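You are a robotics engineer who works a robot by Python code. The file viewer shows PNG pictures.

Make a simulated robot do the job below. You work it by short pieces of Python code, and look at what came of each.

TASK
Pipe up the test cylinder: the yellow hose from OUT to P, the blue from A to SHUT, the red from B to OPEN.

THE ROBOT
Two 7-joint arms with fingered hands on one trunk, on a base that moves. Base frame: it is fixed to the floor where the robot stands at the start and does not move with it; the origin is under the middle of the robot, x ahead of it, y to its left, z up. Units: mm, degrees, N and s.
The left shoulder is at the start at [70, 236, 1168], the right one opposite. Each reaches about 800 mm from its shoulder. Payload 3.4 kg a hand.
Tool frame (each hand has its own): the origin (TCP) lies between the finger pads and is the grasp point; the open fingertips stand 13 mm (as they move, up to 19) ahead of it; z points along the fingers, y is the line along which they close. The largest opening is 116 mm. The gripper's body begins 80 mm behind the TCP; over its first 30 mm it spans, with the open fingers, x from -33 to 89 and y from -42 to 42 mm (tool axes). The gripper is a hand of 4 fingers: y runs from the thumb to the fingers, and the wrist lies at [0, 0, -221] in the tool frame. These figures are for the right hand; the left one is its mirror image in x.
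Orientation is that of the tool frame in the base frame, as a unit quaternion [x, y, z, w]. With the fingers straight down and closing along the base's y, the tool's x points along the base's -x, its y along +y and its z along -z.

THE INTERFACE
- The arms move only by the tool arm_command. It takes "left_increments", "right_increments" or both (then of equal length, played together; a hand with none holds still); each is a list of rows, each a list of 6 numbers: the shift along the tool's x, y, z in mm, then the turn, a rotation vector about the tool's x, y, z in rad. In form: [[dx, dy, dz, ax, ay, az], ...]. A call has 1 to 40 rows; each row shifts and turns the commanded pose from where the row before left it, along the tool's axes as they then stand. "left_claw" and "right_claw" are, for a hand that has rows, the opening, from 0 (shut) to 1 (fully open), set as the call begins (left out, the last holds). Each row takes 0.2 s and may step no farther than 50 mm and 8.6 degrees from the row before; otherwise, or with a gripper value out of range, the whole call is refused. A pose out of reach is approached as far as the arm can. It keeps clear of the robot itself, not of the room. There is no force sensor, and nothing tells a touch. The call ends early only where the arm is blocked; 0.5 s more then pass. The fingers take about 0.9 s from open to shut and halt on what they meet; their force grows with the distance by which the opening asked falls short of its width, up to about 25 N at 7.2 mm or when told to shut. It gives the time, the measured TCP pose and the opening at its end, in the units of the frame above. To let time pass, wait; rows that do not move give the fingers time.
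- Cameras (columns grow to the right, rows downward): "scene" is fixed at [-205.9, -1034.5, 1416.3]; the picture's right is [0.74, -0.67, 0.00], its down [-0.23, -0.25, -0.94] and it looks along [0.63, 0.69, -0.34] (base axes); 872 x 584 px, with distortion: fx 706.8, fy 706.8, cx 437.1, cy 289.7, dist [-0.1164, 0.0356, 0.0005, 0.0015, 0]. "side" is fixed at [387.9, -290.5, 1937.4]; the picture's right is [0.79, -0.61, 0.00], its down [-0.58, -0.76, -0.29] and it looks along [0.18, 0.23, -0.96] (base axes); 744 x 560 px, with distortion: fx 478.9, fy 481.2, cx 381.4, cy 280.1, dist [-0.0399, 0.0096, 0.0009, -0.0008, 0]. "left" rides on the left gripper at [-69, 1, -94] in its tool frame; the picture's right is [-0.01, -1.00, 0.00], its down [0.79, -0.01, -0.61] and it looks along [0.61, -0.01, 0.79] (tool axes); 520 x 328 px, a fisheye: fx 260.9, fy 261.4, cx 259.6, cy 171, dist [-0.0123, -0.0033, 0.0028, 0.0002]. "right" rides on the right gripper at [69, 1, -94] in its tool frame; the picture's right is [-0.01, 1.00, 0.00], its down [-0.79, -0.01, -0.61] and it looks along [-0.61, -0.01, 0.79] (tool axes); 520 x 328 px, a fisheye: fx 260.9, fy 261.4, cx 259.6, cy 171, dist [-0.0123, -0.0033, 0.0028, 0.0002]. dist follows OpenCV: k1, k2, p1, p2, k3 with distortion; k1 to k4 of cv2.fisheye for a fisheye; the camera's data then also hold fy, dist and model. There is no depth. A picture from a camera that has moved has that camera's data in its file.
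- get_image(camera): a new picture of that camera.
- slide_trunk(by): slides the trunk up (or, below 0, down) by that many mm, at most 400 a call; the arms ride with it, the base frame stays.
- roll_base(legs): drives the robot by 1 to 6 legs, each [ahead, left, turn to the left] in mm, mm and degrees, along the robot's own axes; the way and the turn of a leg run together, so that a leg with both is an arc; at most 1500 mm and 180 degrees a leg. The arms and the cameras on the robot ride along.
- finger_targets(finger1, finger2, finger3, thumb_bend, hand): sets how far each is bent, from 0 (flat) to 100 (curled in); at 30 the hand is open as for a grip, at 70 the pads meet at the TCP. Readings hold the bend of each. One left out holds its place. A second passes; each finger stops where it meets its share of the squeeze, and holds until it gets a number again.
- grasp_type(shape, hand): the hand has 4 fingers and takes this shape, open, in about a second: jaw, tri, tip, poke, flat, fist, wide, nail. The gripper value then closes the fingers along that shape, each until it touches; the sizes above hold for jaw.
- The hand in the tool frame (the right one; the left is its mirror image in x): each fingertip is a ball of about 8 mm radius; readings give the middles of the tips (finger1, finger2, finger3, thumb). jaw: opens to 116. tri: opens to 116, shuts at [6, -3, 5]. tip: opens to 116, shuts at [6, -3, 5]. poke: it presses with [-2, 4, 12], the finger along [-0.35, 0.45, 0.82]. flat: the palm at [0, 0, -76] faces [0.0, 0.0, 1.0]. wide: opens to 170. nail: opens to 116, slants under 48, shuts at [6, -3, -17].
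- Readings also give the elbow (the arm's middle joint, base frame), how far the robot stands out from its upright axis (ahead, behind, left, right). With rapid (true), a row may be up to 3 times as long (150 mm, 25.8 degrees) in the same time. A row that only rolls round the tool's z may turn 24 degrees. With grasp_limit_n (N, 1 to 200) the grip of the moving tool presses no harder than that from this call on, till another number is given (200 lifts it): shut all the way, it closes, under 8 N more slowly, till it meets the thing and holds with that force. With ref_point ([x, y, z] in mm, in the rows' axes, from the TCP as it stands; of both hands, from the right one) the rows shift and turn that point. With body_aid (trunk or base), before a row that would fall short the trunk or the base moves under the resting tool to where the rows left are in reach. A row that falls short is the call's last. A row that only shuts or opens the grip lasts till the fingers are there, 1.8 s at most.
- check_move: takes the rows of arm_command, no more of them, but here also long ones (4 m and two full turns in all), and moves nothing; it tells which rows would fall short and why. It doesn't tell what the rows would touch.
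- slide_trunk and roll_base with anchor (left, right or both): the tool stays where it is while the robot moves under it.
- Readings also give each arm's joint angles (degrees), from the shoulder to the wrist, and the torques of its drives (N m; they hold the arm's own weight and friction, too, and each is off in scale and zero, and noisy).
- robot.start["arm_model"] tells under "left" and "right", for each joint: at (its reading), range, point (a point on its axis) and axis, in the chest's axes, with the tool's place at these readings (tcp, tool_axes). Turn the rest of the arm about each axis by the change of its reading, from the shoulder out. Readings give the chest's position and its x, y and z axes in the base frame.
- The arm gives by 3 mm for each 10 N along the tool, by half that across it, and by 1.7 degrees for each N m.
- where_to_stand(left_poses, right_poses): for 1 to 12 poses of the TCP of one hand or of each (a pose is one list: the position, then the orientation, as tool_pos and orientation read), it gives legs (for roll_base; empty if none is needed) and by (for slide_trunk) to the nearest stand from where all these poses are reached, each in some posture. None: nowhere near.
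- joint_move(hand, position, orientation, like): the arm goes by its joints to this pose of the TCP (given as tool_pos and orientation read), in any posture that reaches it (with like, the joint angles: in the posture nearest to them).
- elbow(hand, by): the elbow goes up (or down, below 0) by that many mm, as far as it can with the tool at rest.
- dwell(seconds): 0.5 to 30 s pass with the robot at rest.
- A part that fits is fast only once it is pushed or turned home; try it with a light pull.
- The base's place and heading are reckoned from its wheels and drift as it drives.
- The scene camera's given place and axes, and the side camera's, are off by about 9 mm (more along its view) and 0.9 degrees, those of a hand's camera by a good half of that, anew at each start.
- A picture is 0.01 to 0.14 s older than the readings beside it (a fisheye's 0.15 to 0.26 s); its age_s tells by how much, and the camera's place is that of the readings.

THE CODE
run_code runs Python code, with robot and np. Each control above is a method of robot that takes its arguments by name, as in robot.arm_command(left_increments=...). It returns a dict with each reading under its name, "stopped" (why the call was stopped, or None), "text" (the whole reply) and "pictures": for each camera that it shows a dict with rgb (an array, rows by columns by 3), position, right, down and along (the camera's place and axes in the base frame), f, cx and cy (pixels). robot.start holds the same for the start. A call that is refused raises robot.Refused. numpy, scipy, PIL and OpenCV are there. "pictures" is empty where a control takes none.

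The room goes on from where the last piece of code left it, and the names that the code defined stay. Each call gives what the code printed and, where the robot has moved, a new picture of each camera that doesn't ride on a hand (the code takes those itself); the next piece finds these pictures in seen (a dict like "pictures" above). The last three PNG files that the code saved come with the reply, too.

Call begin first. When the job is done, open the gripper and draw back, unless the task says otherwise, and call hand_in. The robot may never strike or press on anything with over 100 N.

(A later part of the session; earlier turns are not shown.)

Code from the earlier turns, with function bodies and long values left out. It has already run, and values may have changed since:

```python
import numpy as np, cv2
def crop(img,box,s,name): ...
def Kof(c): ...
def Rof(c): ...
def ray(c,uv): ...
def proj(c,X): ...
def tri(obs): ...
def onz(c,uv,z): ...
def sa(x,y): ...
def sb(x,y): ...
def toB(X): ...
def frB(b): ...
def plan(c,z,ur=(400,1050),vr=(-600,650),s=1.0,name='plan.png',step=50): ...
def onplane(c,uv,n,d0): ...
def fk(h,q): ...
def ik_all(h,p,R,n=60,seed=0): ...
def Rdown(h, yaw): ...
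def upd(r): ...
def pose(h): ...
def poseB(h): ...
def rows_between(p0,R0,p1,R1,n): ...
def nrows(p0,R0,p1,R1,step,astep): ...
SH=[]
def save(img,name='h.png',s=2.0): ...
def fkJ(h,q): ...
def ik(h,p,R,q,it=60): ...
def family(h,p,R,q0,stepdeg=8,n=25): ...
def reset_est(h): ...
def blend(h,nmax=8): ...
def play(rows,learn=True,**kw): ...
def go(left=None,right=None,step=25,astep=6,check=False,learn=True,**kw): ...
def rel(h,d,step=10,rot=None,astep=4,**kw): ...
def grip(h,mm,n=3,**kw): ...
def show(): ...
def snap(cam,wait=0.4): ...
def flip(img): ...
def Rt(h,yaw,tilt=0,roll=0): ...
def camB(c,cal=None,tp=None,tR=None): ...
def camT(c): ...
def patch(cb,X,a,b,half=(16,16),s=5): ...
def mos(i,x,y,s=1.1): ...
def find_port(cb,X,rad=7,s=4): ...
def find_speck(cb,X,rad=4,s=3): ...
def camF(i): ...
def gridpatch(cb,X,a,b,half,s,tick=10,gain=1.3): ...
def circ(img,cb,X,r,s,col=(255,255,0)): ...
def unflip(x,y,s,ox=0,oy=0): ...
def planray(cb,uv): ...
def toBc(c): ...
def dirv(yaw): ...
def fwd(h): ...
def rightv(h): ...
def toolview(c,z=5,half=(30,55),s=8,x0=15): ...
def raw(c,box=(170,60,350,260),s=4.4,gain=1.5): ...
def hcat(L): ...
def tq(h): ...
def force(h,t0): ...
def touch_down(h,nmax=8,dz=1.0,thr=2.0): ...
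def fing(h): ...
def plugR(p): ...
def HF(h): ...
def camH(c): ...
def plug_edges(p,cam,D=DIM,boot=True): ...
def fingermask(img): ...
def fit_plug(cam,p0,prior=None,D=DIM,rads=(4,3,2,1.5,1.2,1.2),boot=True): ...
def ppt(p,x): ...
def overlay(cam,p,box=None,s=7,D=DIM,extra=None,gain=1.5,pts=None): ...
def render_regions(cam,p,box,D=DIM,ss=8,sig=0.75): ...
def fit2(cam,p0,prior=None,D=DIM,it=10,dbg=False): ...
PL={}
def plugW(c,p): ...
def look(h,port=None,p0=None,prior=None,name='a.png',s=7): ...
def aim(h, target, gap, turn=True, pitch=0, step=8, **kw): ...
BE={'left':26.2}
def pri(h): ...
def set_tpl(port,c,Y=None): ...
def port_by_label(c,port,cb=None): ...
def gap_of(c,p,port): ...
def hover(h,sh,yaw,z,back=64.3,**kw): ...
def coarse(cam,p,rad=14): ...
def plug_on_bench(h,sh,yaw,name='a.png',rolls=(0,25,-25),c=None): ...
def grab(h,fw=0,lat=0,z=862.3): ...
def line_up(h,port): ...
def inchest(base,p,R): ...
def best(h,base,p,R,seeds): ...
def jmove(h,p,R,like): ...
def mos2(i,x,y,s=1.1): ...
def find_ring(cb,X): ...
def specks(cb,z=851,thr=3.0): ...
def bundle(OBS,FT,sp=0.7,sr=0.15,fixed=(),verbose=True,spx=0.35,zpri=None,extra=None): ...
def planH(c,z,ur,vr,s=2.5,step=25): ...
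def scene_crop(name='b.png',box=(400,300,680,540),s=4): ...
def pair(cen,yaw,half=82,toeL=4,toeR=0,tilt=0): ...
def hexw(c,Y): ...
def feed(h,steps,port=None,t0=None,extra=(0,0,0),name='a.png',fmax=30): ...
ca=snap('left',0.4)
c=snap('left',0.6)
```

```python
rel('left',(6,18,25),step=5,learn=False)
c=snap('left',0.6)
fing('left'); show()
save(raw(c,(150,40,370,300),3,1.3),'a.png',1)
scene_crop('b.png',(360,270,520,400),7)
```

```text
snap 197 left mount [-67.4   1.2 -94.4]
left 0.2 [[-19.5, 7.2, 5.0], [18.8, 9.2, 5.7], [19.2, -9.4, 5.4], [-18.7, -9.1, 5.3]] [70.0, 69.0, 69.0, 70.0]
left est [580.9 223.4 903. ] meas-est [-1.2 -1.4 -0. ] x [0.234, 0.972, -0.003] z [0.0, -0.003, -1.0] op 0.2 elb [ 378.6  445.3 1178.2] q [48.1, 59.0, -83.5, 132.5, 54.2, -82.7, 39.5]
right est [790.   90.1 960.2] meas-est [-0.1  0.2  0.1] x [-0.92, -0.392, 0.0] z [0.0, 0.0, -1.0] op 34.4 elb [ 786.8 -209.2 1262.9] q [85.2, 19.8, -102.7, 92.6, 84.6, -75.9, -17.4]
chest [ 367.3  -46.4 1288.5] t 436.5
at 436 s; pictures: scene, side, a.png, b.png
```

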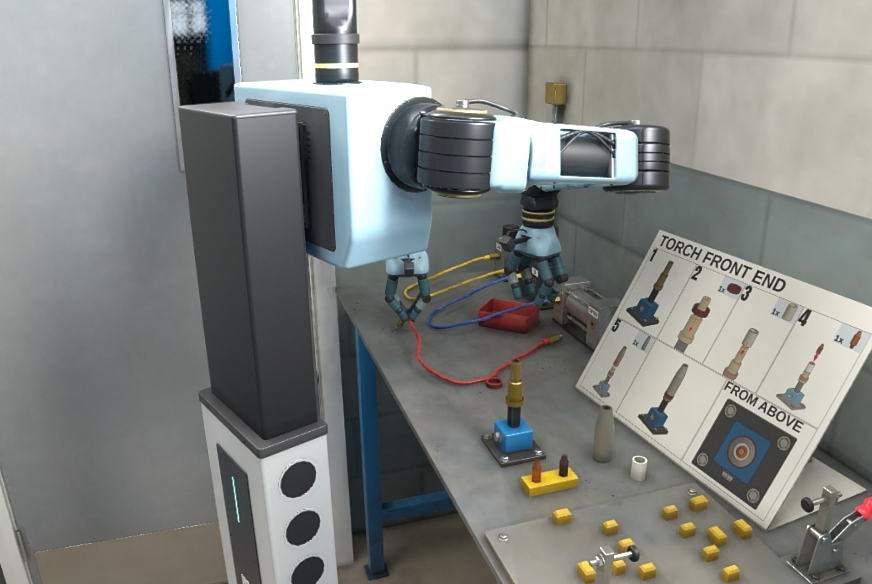

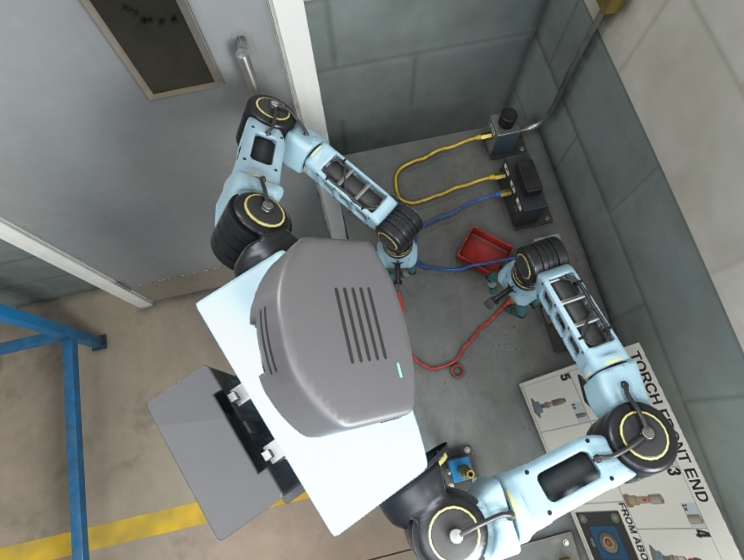

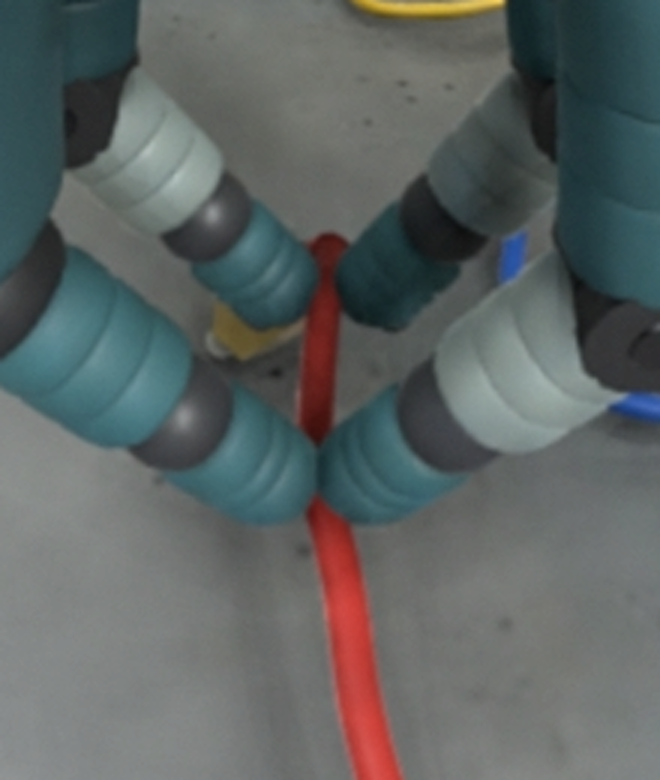

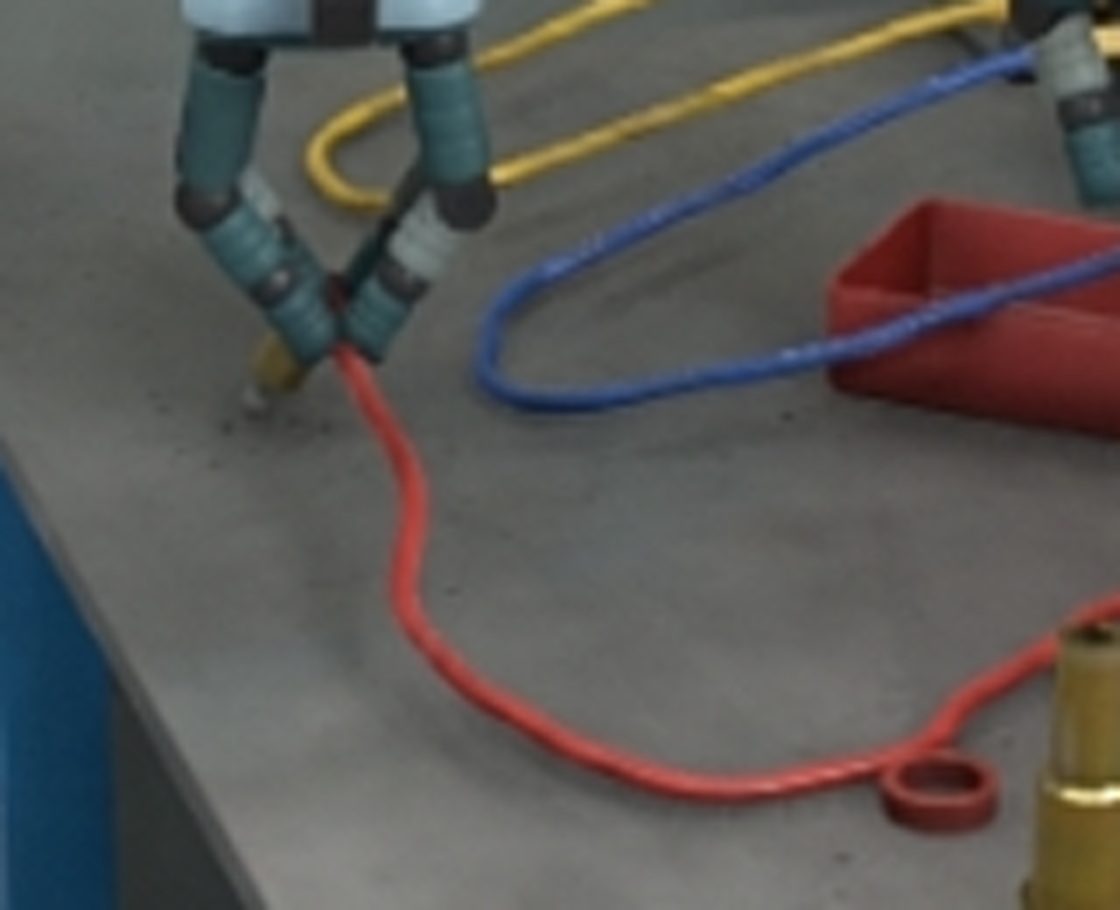

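```python
rel('left',(10,0,24),step=5,learn=False)
c=snap('left',1.0)
show()
save(raw(c,(150,40,370,300),3,1.3),'a.png',1)
scene_crop('b.png',(370,270,470,360),10)
```

```text
snap 199 left mount [-68.    1.9 -94.8]
left est [590.9 223.4 927. ] meas-est [-1.2  0.2  0.3] x [0.234, 0.972, -0.003] z [0.0, -0.003, -1.0] op 0.2 elb [ 387.2  452.1 1188.3] q [52.0, 58.6, -82.4, 133.3, 58.7, -85.2, 39.6]
right est [790.   90.1 960.2] meas-est [-0.1  0.2  0.1] x [-0.92, -0.392, 0.0] z [0.0, 0.0, -1.0] op 34.4 elb [ 786.8 -209.2 1262.9] q [85.1, 19.7, -102.8, 92.6, 84.5, -75.8, -17.4]
chest [ 368.7  -47.  1289.6] t 438.1
at 438 s; pictures: scene, side, a.png, b.png
```

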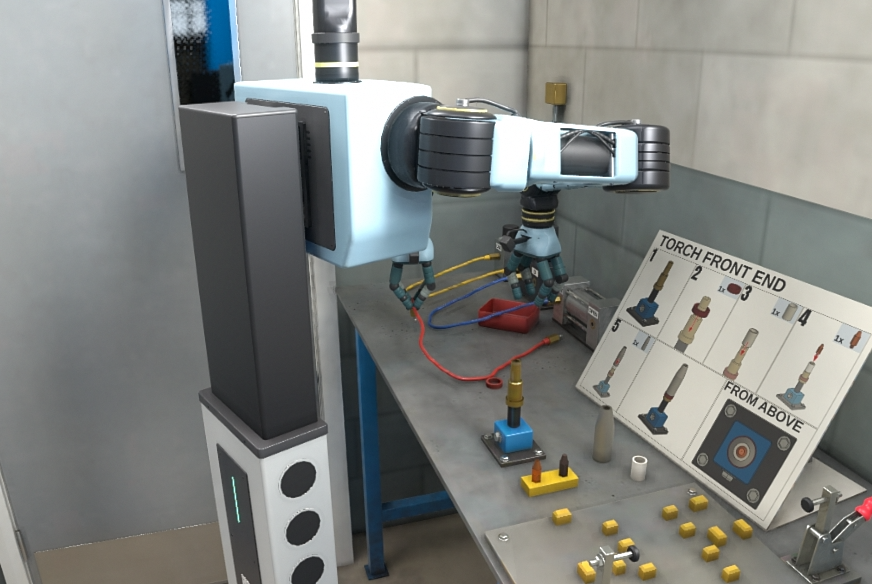

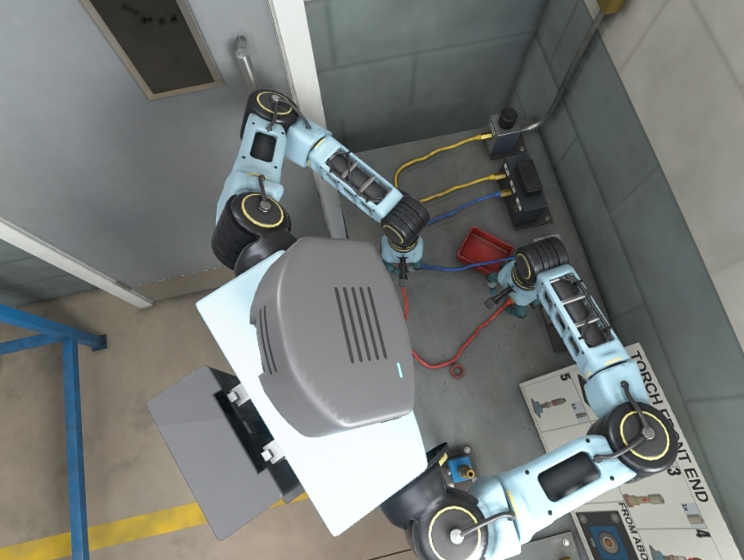

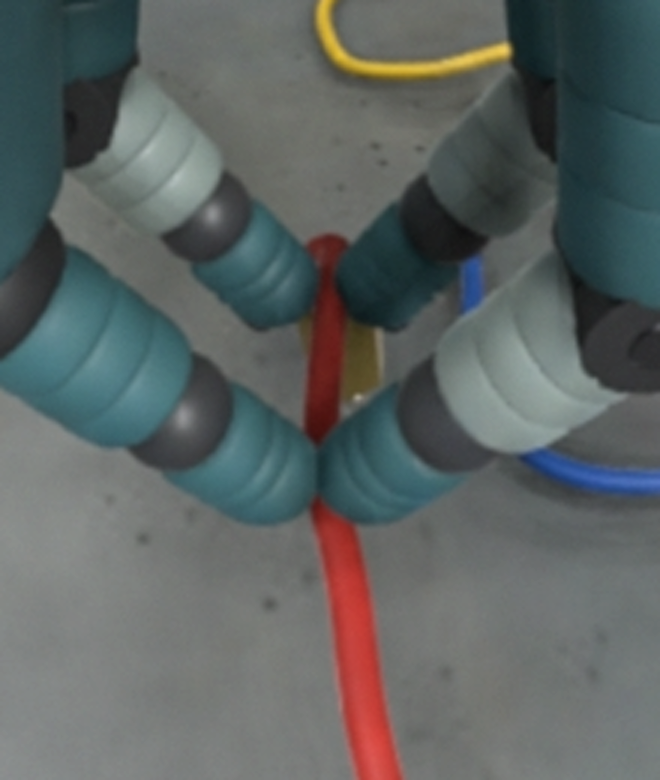

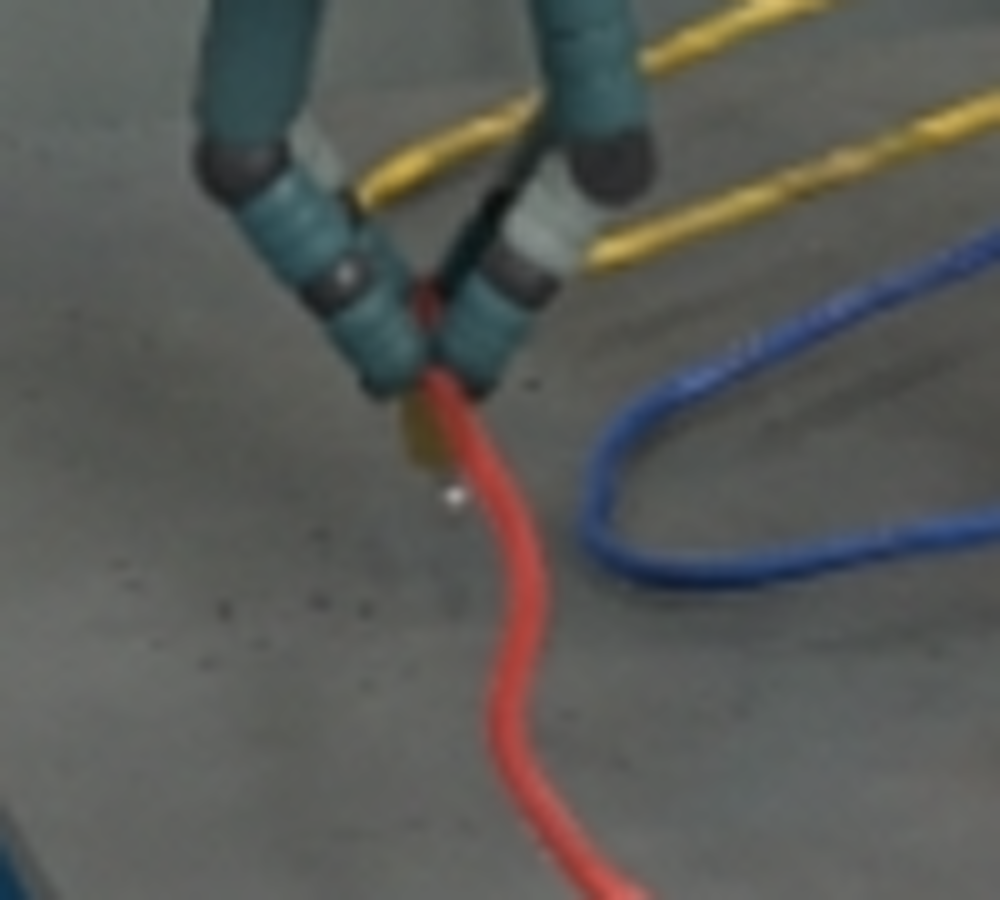

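```python
hover('right',np.array([858,117.]),25,895,step=12)
show()
c=snap('right',0.4)
save(raw(c,(0,0,520,328),2,1.3),'b.png',1)
save(planH(c,857,(740,900),(40,170),s=6),'c.png',1)
sh,yw,c=plug_on_bench('right',np.array([858,117.]),25,rolls=(0,),c=c)
print(sh,yw)
```

```text
left est [590.8 223.4 927. ] meas-est [-0.9  0.3  0.3] x [0.234, 0.972, -0.003] z [0.0, -0.003, -1.0] op 0.2 elb [ 389.3  450.9 1188.4] q [52.1, 58.6, -82.3, 133.4, 58.8, -85.3, 39.7]
right est [799.8  89.7 895. ] meas-est [ 0.6 -1.1  0.1] x [-0.905, -0.425, -0.002] z [0.003, -0.001, -1.0] op 34.0 elb [ 780.3 -195.  1229.2] q [79.5, 16.8, -107.3, 84.8, 80.8, -69.1, -22.2]
chest [ 368.4  -47.  1288.8] t 439.8
snap 201 right mount [ 70.3   1.1 -93.8]
plug [ 49.5  -6.8 -37.4  -4.2  -2.   -0.1] bootend [ 11.4  -4.  -36.1] world [847.6 104.4 857.6] yaw 20.9 pt -2.0 rms 0.20
[847.6 104.4 857.6] 20.85413712157054
at 440 s; pictures: scene, side, b.png, c.png, a.png
```

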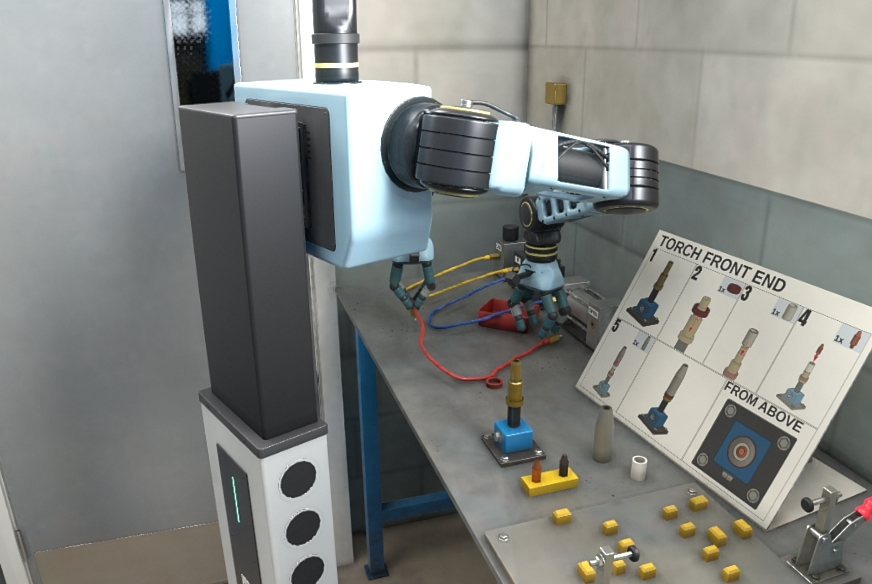

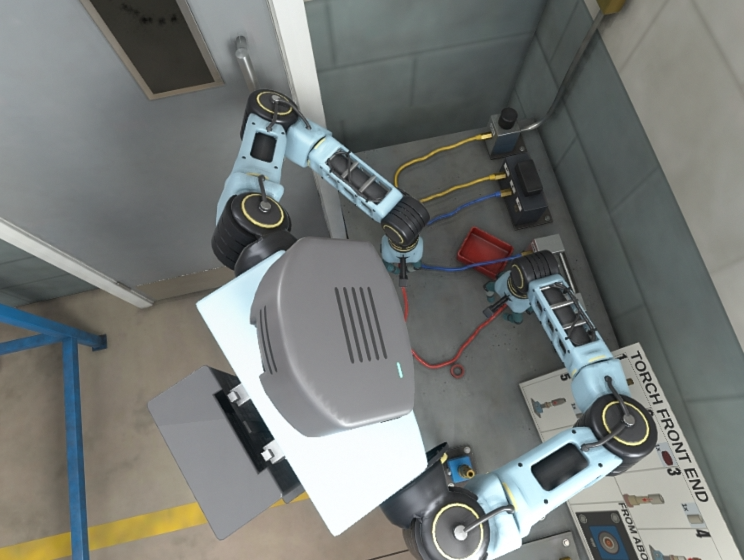

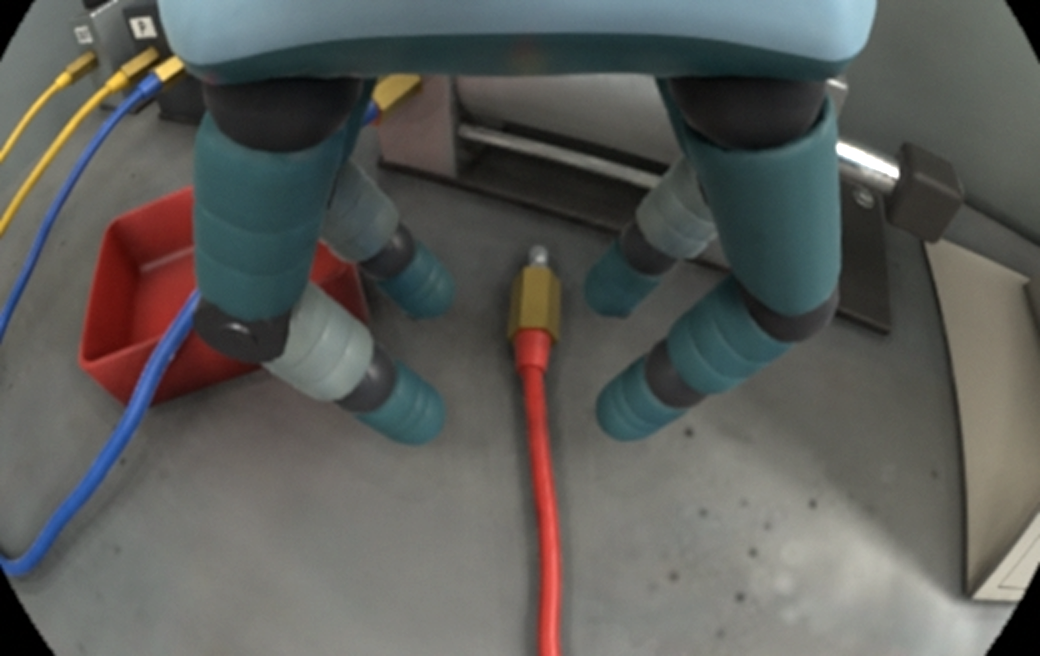

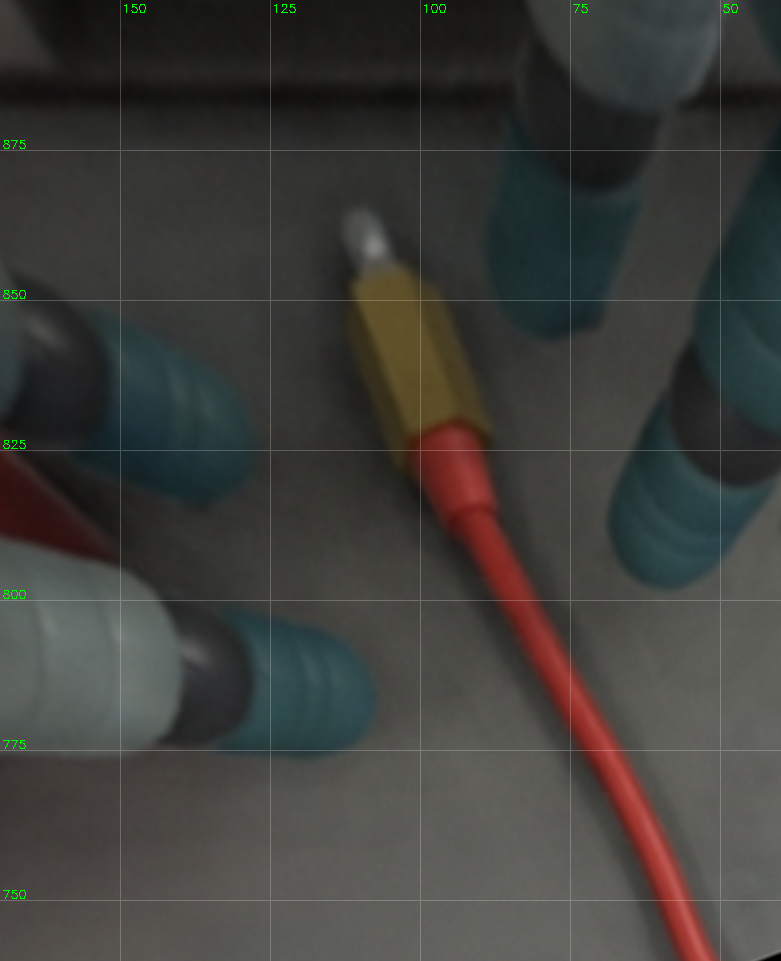

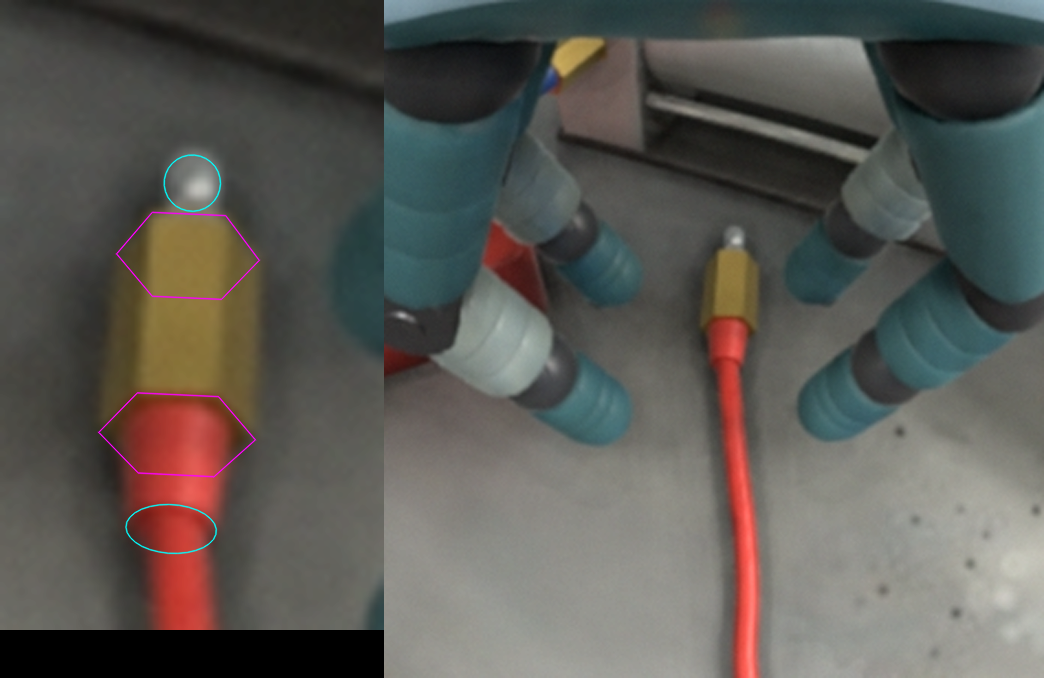

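```python
be=sh[:2]-38.1*dirv(yw)[:2]
yh=24.5
p=be-26.2*dirv(yh)[:2]
go(right=(np.array([p[0],p[1],872.]),Rt('right',yh,0,0)),step=8,right_claw=0.22)
sh,yw,c=plug_on_bench('right',sh,yw,rolls=(0,))
show()
```

```text
snap 202 right mount [ 69.9  -0.5 -94.8]
plug [ 63.4  -2.9 -13.7  -3.4  -1.4   0.4] bootend [ 25.2  -0.6 -12.8] world [847.  103.8 858.2] yaw 21.1 pt -1.4 rms 0.20
left est [590.6 223.5 927.1] meas-est [-0.8  0.2  0.2] x [0.234, 0.972, -0.003] z [0.0, -0.003, -1.0] op 0.2 elb [ 389.3  450.9 1188.4] q [52.1, 58.6, -82.3, 133.4, 58.8, -85.3, 39.7]
right est [788.1  80.1 871.9] meas-est [-0.3  1.  -0.7] x [-0.91, -0.414, -0.0] z [0.002, -0.004, -1.0] op 24.9 elb [ 779.7 -200.7 1219.6] q [77.0, 17.4, -108.9, 85.9, 78.0, -67.0, -19.9]
chest [ 368.3  -47.2 1288.8] t 441.1
at 441 s; pictures: scene, side, a.png
```

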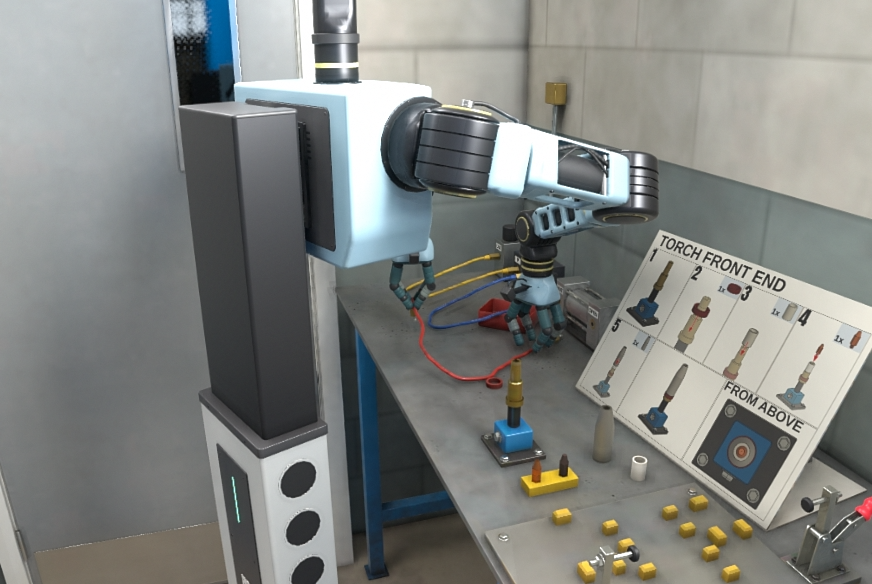

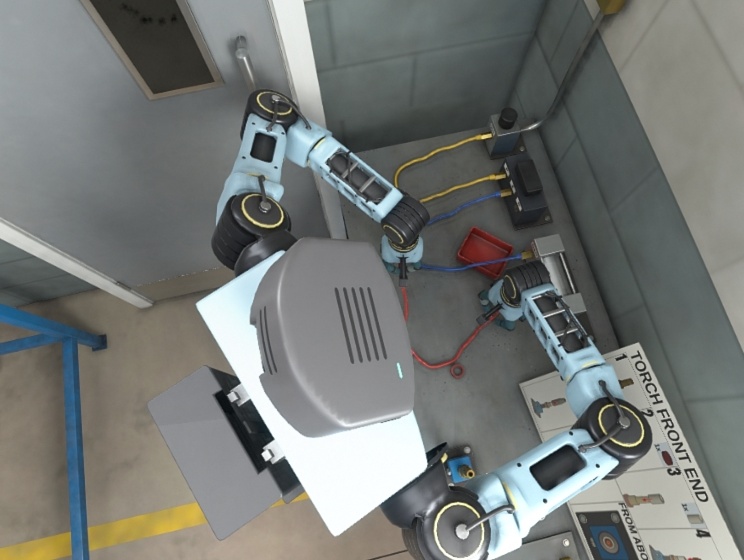

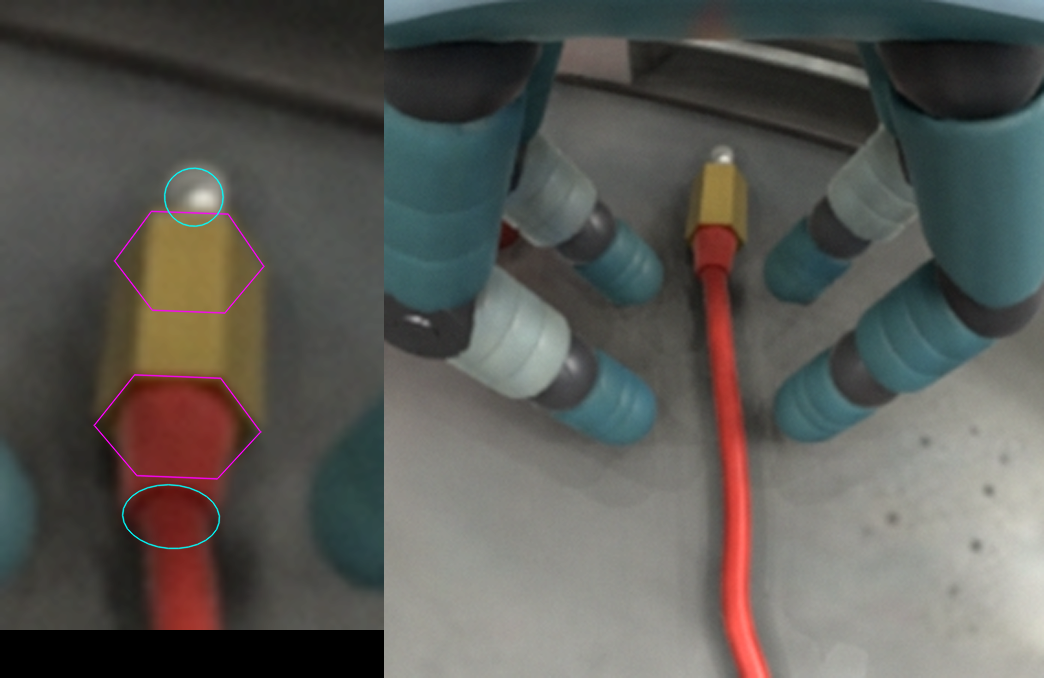

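```python
grab('right',-0.7,-0.8,z=862.0)
fing('right'); print(BE,PL)
rel('right',(0,0,20),step=4,learn=False)
r=look('right',prior=pri('right'))
fing('right'); show()
scene_crop('b.png',(480,280,590,370),9)
```

```text
snap 203 right mount [ 70.5   2.2 -94.1]
at bench [64.7 -1.2 -4.8 -3.3 -1.5  0.3] BE 26.444377318664593 rms 0.19746467471122742 m-c [ 1.  -1.2  1.7]
right 0.0 [[19.1, 9.8, 6.1], [-19.0, 10.4, 6.1], [-18.2, -10.2, 6.0], [17.8, -6.7, 7.2]] [68.0, 68.0, 68.0, 70.0]
right 0.0 [[19.1, 9.8, 6.1], [-19.0, 10.4, 6.1], [-18.2, -10.2, 6.0], [17.8, -6.7, 7.2]] [68.0, 68.0, 68.0, 70.0]
{'left': np.float64(26.219062333836405), 'right': np.float64(26.444377318664593)} {'left': array([ 64.5,  -0.4,  -8. ,   0.4,  -2.9, -10. ]), 'right': array([ 64.4,   0. , -13. ,   0. ,  -6. ,   0.3])}
snap 204 right mount [ 70.1   0.8 -93.5]
plug in hand [ 61.5  -2.  -20.4  -2.1 -23.7  -0.5] bootend [26.5 -0.7 -5. ] rms 0.2 | world sh [844.6 102.8 861.6] tip [858.2 108.4 855.1] yaw 22.4 pitch -23.7
right 0.0 [[18.9, 8.0, 4.5], [-18.6, 9.5, 6.2], [-19.6, -9.6, 4.6], [18.6, -5.7, 5.7]] [70.0, 69.0, 69.0, 70.0]
left est [590.5 223.5 927.1] meas-est [-0.7  0.2  0.3] x [0.234, 0.972, -0.003] z [0.0, -0.003, -1.0] op 0.2 elb [ 388.4  452.3 1188.4] q [52.1, 58.6, -82.3, 133.4, 58.8, -85.3, 39.7]
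right est [787.8  79.1 882. ] meas-est [0.1 0.7 0. ] x [-0.91, -0.414, -0.0] z [0.002, -0.004, -1.0] op 0.0 elb [ 781.4 -200.4 1222.4] q [77.7, 18.2, -108.0, 87.6, 78.1, -68.2, -19.5]
chest [ 368.5  -47.  1288.7] t 446.6
at 447 s; pictures: scene, side, a.png, b.png
```

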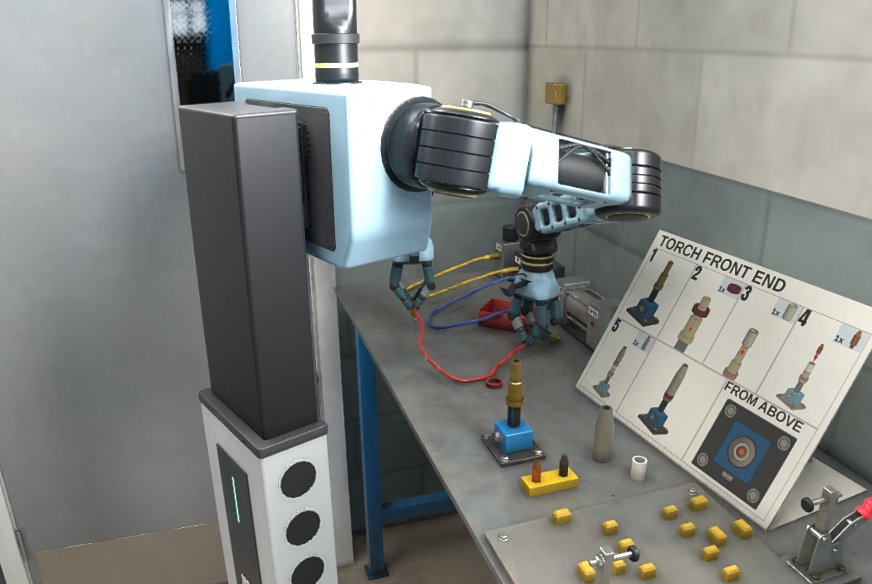

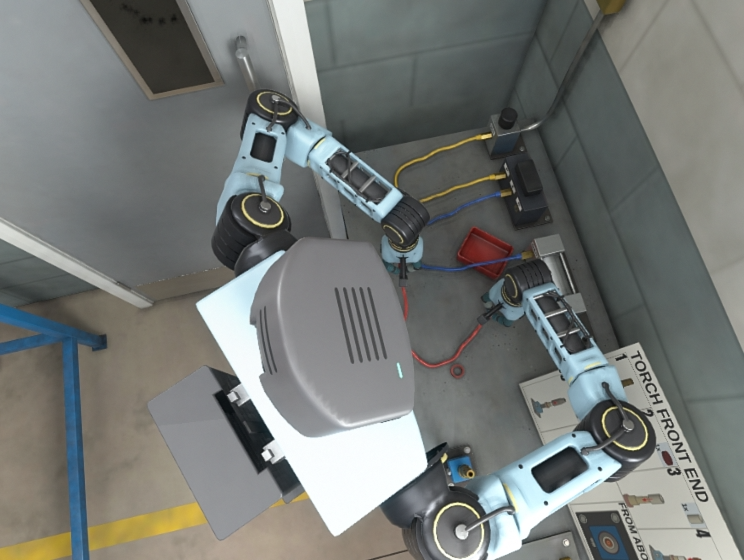

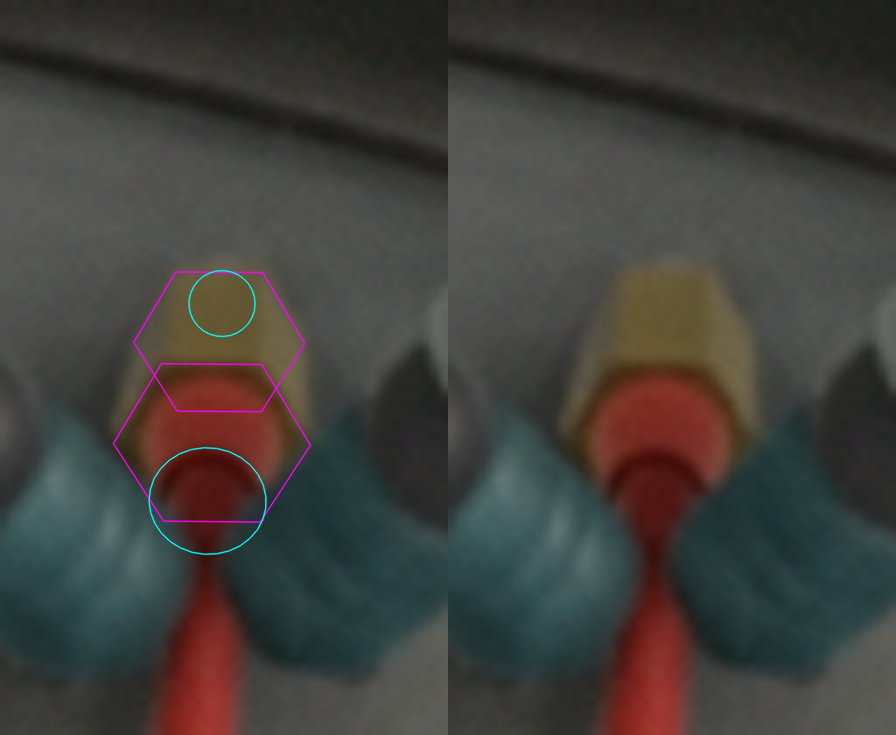

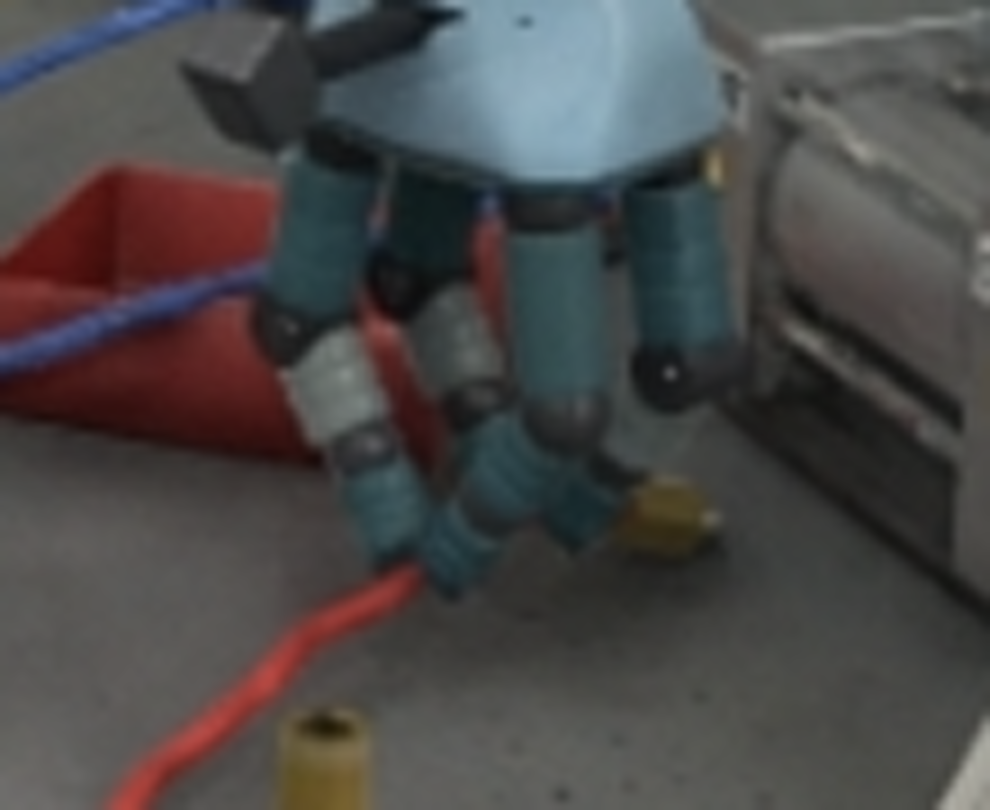

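```python
print(type(SH),len(SH)); k=SH[150] if not isinstance(SH,dict) else list(SH.values())[150]
print(k.keys())
for i in range(95,170):
    s=SH[i]
    try:
        print(i,{kk:(np.round(v,0).tolist() if isinstance(v,(np.ndarray,float)) and np.size(v)<4 else v) for kk,v in s.items() if kk in ('cam','name','h','t','clock','tp','tcp','op')}, np.round(camB(s)['position'],0))
    except Exception as e: print(i,e); break
```

```text
<class 'list'> 206
dict_keys(['position', 'right', 'down', 'along', 'f', 'cx', 'cy', 'fy', 'dist', 'model', 'age_s', 'rgb', 'cam', 'tp', 'tR', 'mp', 'mR', 'st', 'est', 'id'])
95 {'cam': 'right', 'tp': [640.0, -70.0, 950.0]} [ 641. -142. 1054.]
96 {'cam': 'right', 'tp': [650.0, -55.0, 925.0]} [ 596. -102. 1029.]
97 {'cam': 'right', 'tp': [620.0, -30.0, 940.0]} [ 549.  -31. 1044.]
98 {'cam': 'right', 'tp': [670.0, -60.0, 960.0]} [ 601. -144. 1024.]
99 {'cam': 'right', 'tp': [680.0, -70.0, 950.0]} [ 716. -132. 1054.]
100 {'cam': 'right', 'tp': [660.0, -50.0, 905.0]} [ 630. -115. 1009.]
101 {'cam': 'right', 'tp': [690.0, -50.0, 930.0]} [ 600.  -84. 1012.]
102 {'cam': 'right', 'tp': [630.0, -260.0, 1060.0]} [ 631. -332. 1164.]
103 {'cam': 'right', 'tp': [640.0, -350.0, 1070.0]} [ 641. -422. 1174.]
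104 {'cam': 'left', 'tp': [574.0, -105.0, 920.0]} [ 568. -179. 1014.]
105 {'cam': 'right', 'tp': [659.0, -401.0, 1059.0]} [ 673. -471. 1163.]
106 {'cam': 'left', 'tp': [575.0, -155.0, 882.0]} [ 570. -229.  976.]
107 {'cam': 'left', 'tp': [576.0, -141.0, 862.0]} [ 571. -215.  957.]
108 {'cam': 'left', 'tp': [576.0, -141.0, 885.0]} [ 571. -215.  980.]
109 {'cam': 'left', 'tp': [524.0, -146.0, 885.0]} [ 532. -220.  980.]
110 {'cam': 'left', 'tp': [524.0, -146.0, 877.0]} [ 532. -220.  971.]
111 {'cam': 'right', 'tp': [659.0, -402.0, 1059.0]} [ 673. -473. 1163.]
112 {'cam': 'left', 'tp': [527.0, -160.0, 867.0]} [ 539. -233.  962.]
113 {'cam': 'right', 'tp': [686.0, -160.0, 895.0]} [ 683. -231.  999.]
114 {'cam': 'right', 'tp': [687.0, -168.0, 870.0]} [ 684. -239.  974.]
115 {'cam': 'right', 'tp': [687.0, -168.0, 863.0]} [ 684. -239.  967.]
116 {'cam': 'left', 'tp': [526.0, -161.0, 863.0]} [ 538. -234.  958.]
117 {'cam': 'left', 'tp': [528.0, -172.0, 920.0]} [ 540. -245. 1015.]
118 {'cam': 'right', 'tp': [695.0, -177.0, 920.0]} [ 691. -248. 1024.]
119 'scene'
at 447 s; pictures: none, as the robot has not moved
```

```python
ids=[115,118,204,116,117,194]
ims=[]
for i in ids:
    s=SH[i]; st=s['st']; h=s['cam']
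    print(i,h,np.round(s['tp'],1),np.round(st[h+'_fingertips'],1).tolist() if not isinstance(st[h+'_fingertips'],dict) else st[h+'_fingertips'],st[h+'_opening'])
    ims.append(raw(s,(215,50,305,240),3,1.5))
save(hcat(ims),'a.png',1)
```

```text
115 right [ 687.1 -167.7  863.1] [[18.9, 17.9, 4.8], [-18.8, 16.7, 5.1], [-18.4, -16.7, 5.0], [18.8, -16.2, 5.0]] 17.0
118 right [ 694.8 -176.9  919.9] [[18.9, 8.2, 6.2], [-19.2, 8.4, 5.9], [-19.5, -9.3, 6.4], [17.9, -7.7, 6.1]] 0.0
204 right [787.8  79.1 882. ] [[18.9, 8.0, 4.5], [-18.6, 9.5, 6.2], [-19.6, -9.6, 4.6], [18.6, -5.7, 5.7]] 0.0
116 left [ 526.  -160.8  862.8] [[-18.1, 19.8, 3.8], [18.7, 20.0, 5.2], [18.8, -19.2, 4.0], [-18.6, -19.9, 4.5]] 24.3
117 left [ 528.3 -172.   920.1] [[-19.4, 10.2, 5.2], [19.1, 10.0, 6.5], [19.4, -7.5, 5.9], [-18.6, -1.3, 4.6]] 0.1
194 left [574.9 205.4 862. ] [[-19.5, 7.2, 5.0], [18.8, 9.2, 5.7], [19.2, -9.4, 5.4], [-18.7, -9.1, 5.3]] 0.2
at 447 s; pictures: a.png
```

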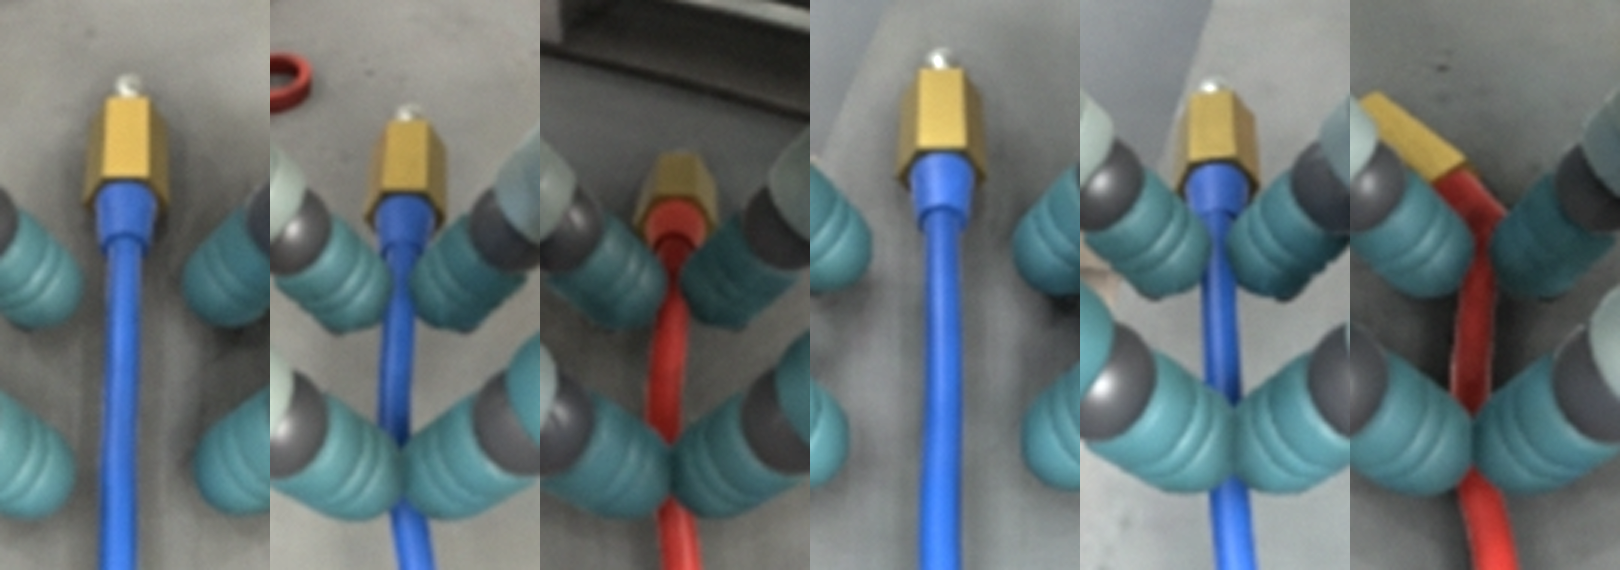

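```python
d=dirv(24.5)
rel('right',-7*d+np.array([0,0,-18.5]),step=3,learn=False)
grip('right',22,n=4,learn=False)
rel('right',(0,0,6),step=3,learn=False)
sh,yw,c=plug_on_bench('right',sh-3*np.append(d[:2],0),yw,rolls=(0,))
show()
save(hcat([raw(SH[i],(215,50,305,240),4,1.5) for i in (115,203)]+[raw(c,(215,50,305,240),4,1.5)]),'b.png',1)
```

```text
snap 206 right mount [ 70.2   0.2 -93.2]
plug [ 66.4  -1.5 -10.   -2.3  -1.    0.3] bootend [28.1  0.  -9.4] world [842.5 102.4 859.5] yaw 22.2 pt -1.0 rms 0.19
left est [590.5 223.5 927.1] meas-est [-0.7  0.3  0.2] x [0.234, 0.972, -0.003] z [0.0, -0.003, -1.0] op 0.2 elb [ 389.8  450.5 1188.7] q [51.9, 58.6, -82.4, 133.2, 58.6, -85.1, 39.6]
right est [781.4  76.2 869.5] meas-est [ 0.9  0.7 -0. ] x [-0.91, -0.414, -0.0] z [0.002, -0.004, -1.0] op 23.8 elb [ 777.5 -200.8 1219.2] q [76.8, 17.9, -109.6, 87.4, 77.1, -66.4, -18.6]
chest [ 368.1  -47.1 1290.4] t 450.9
at 451 s; pictures: scene, side, a.png, b.png
```

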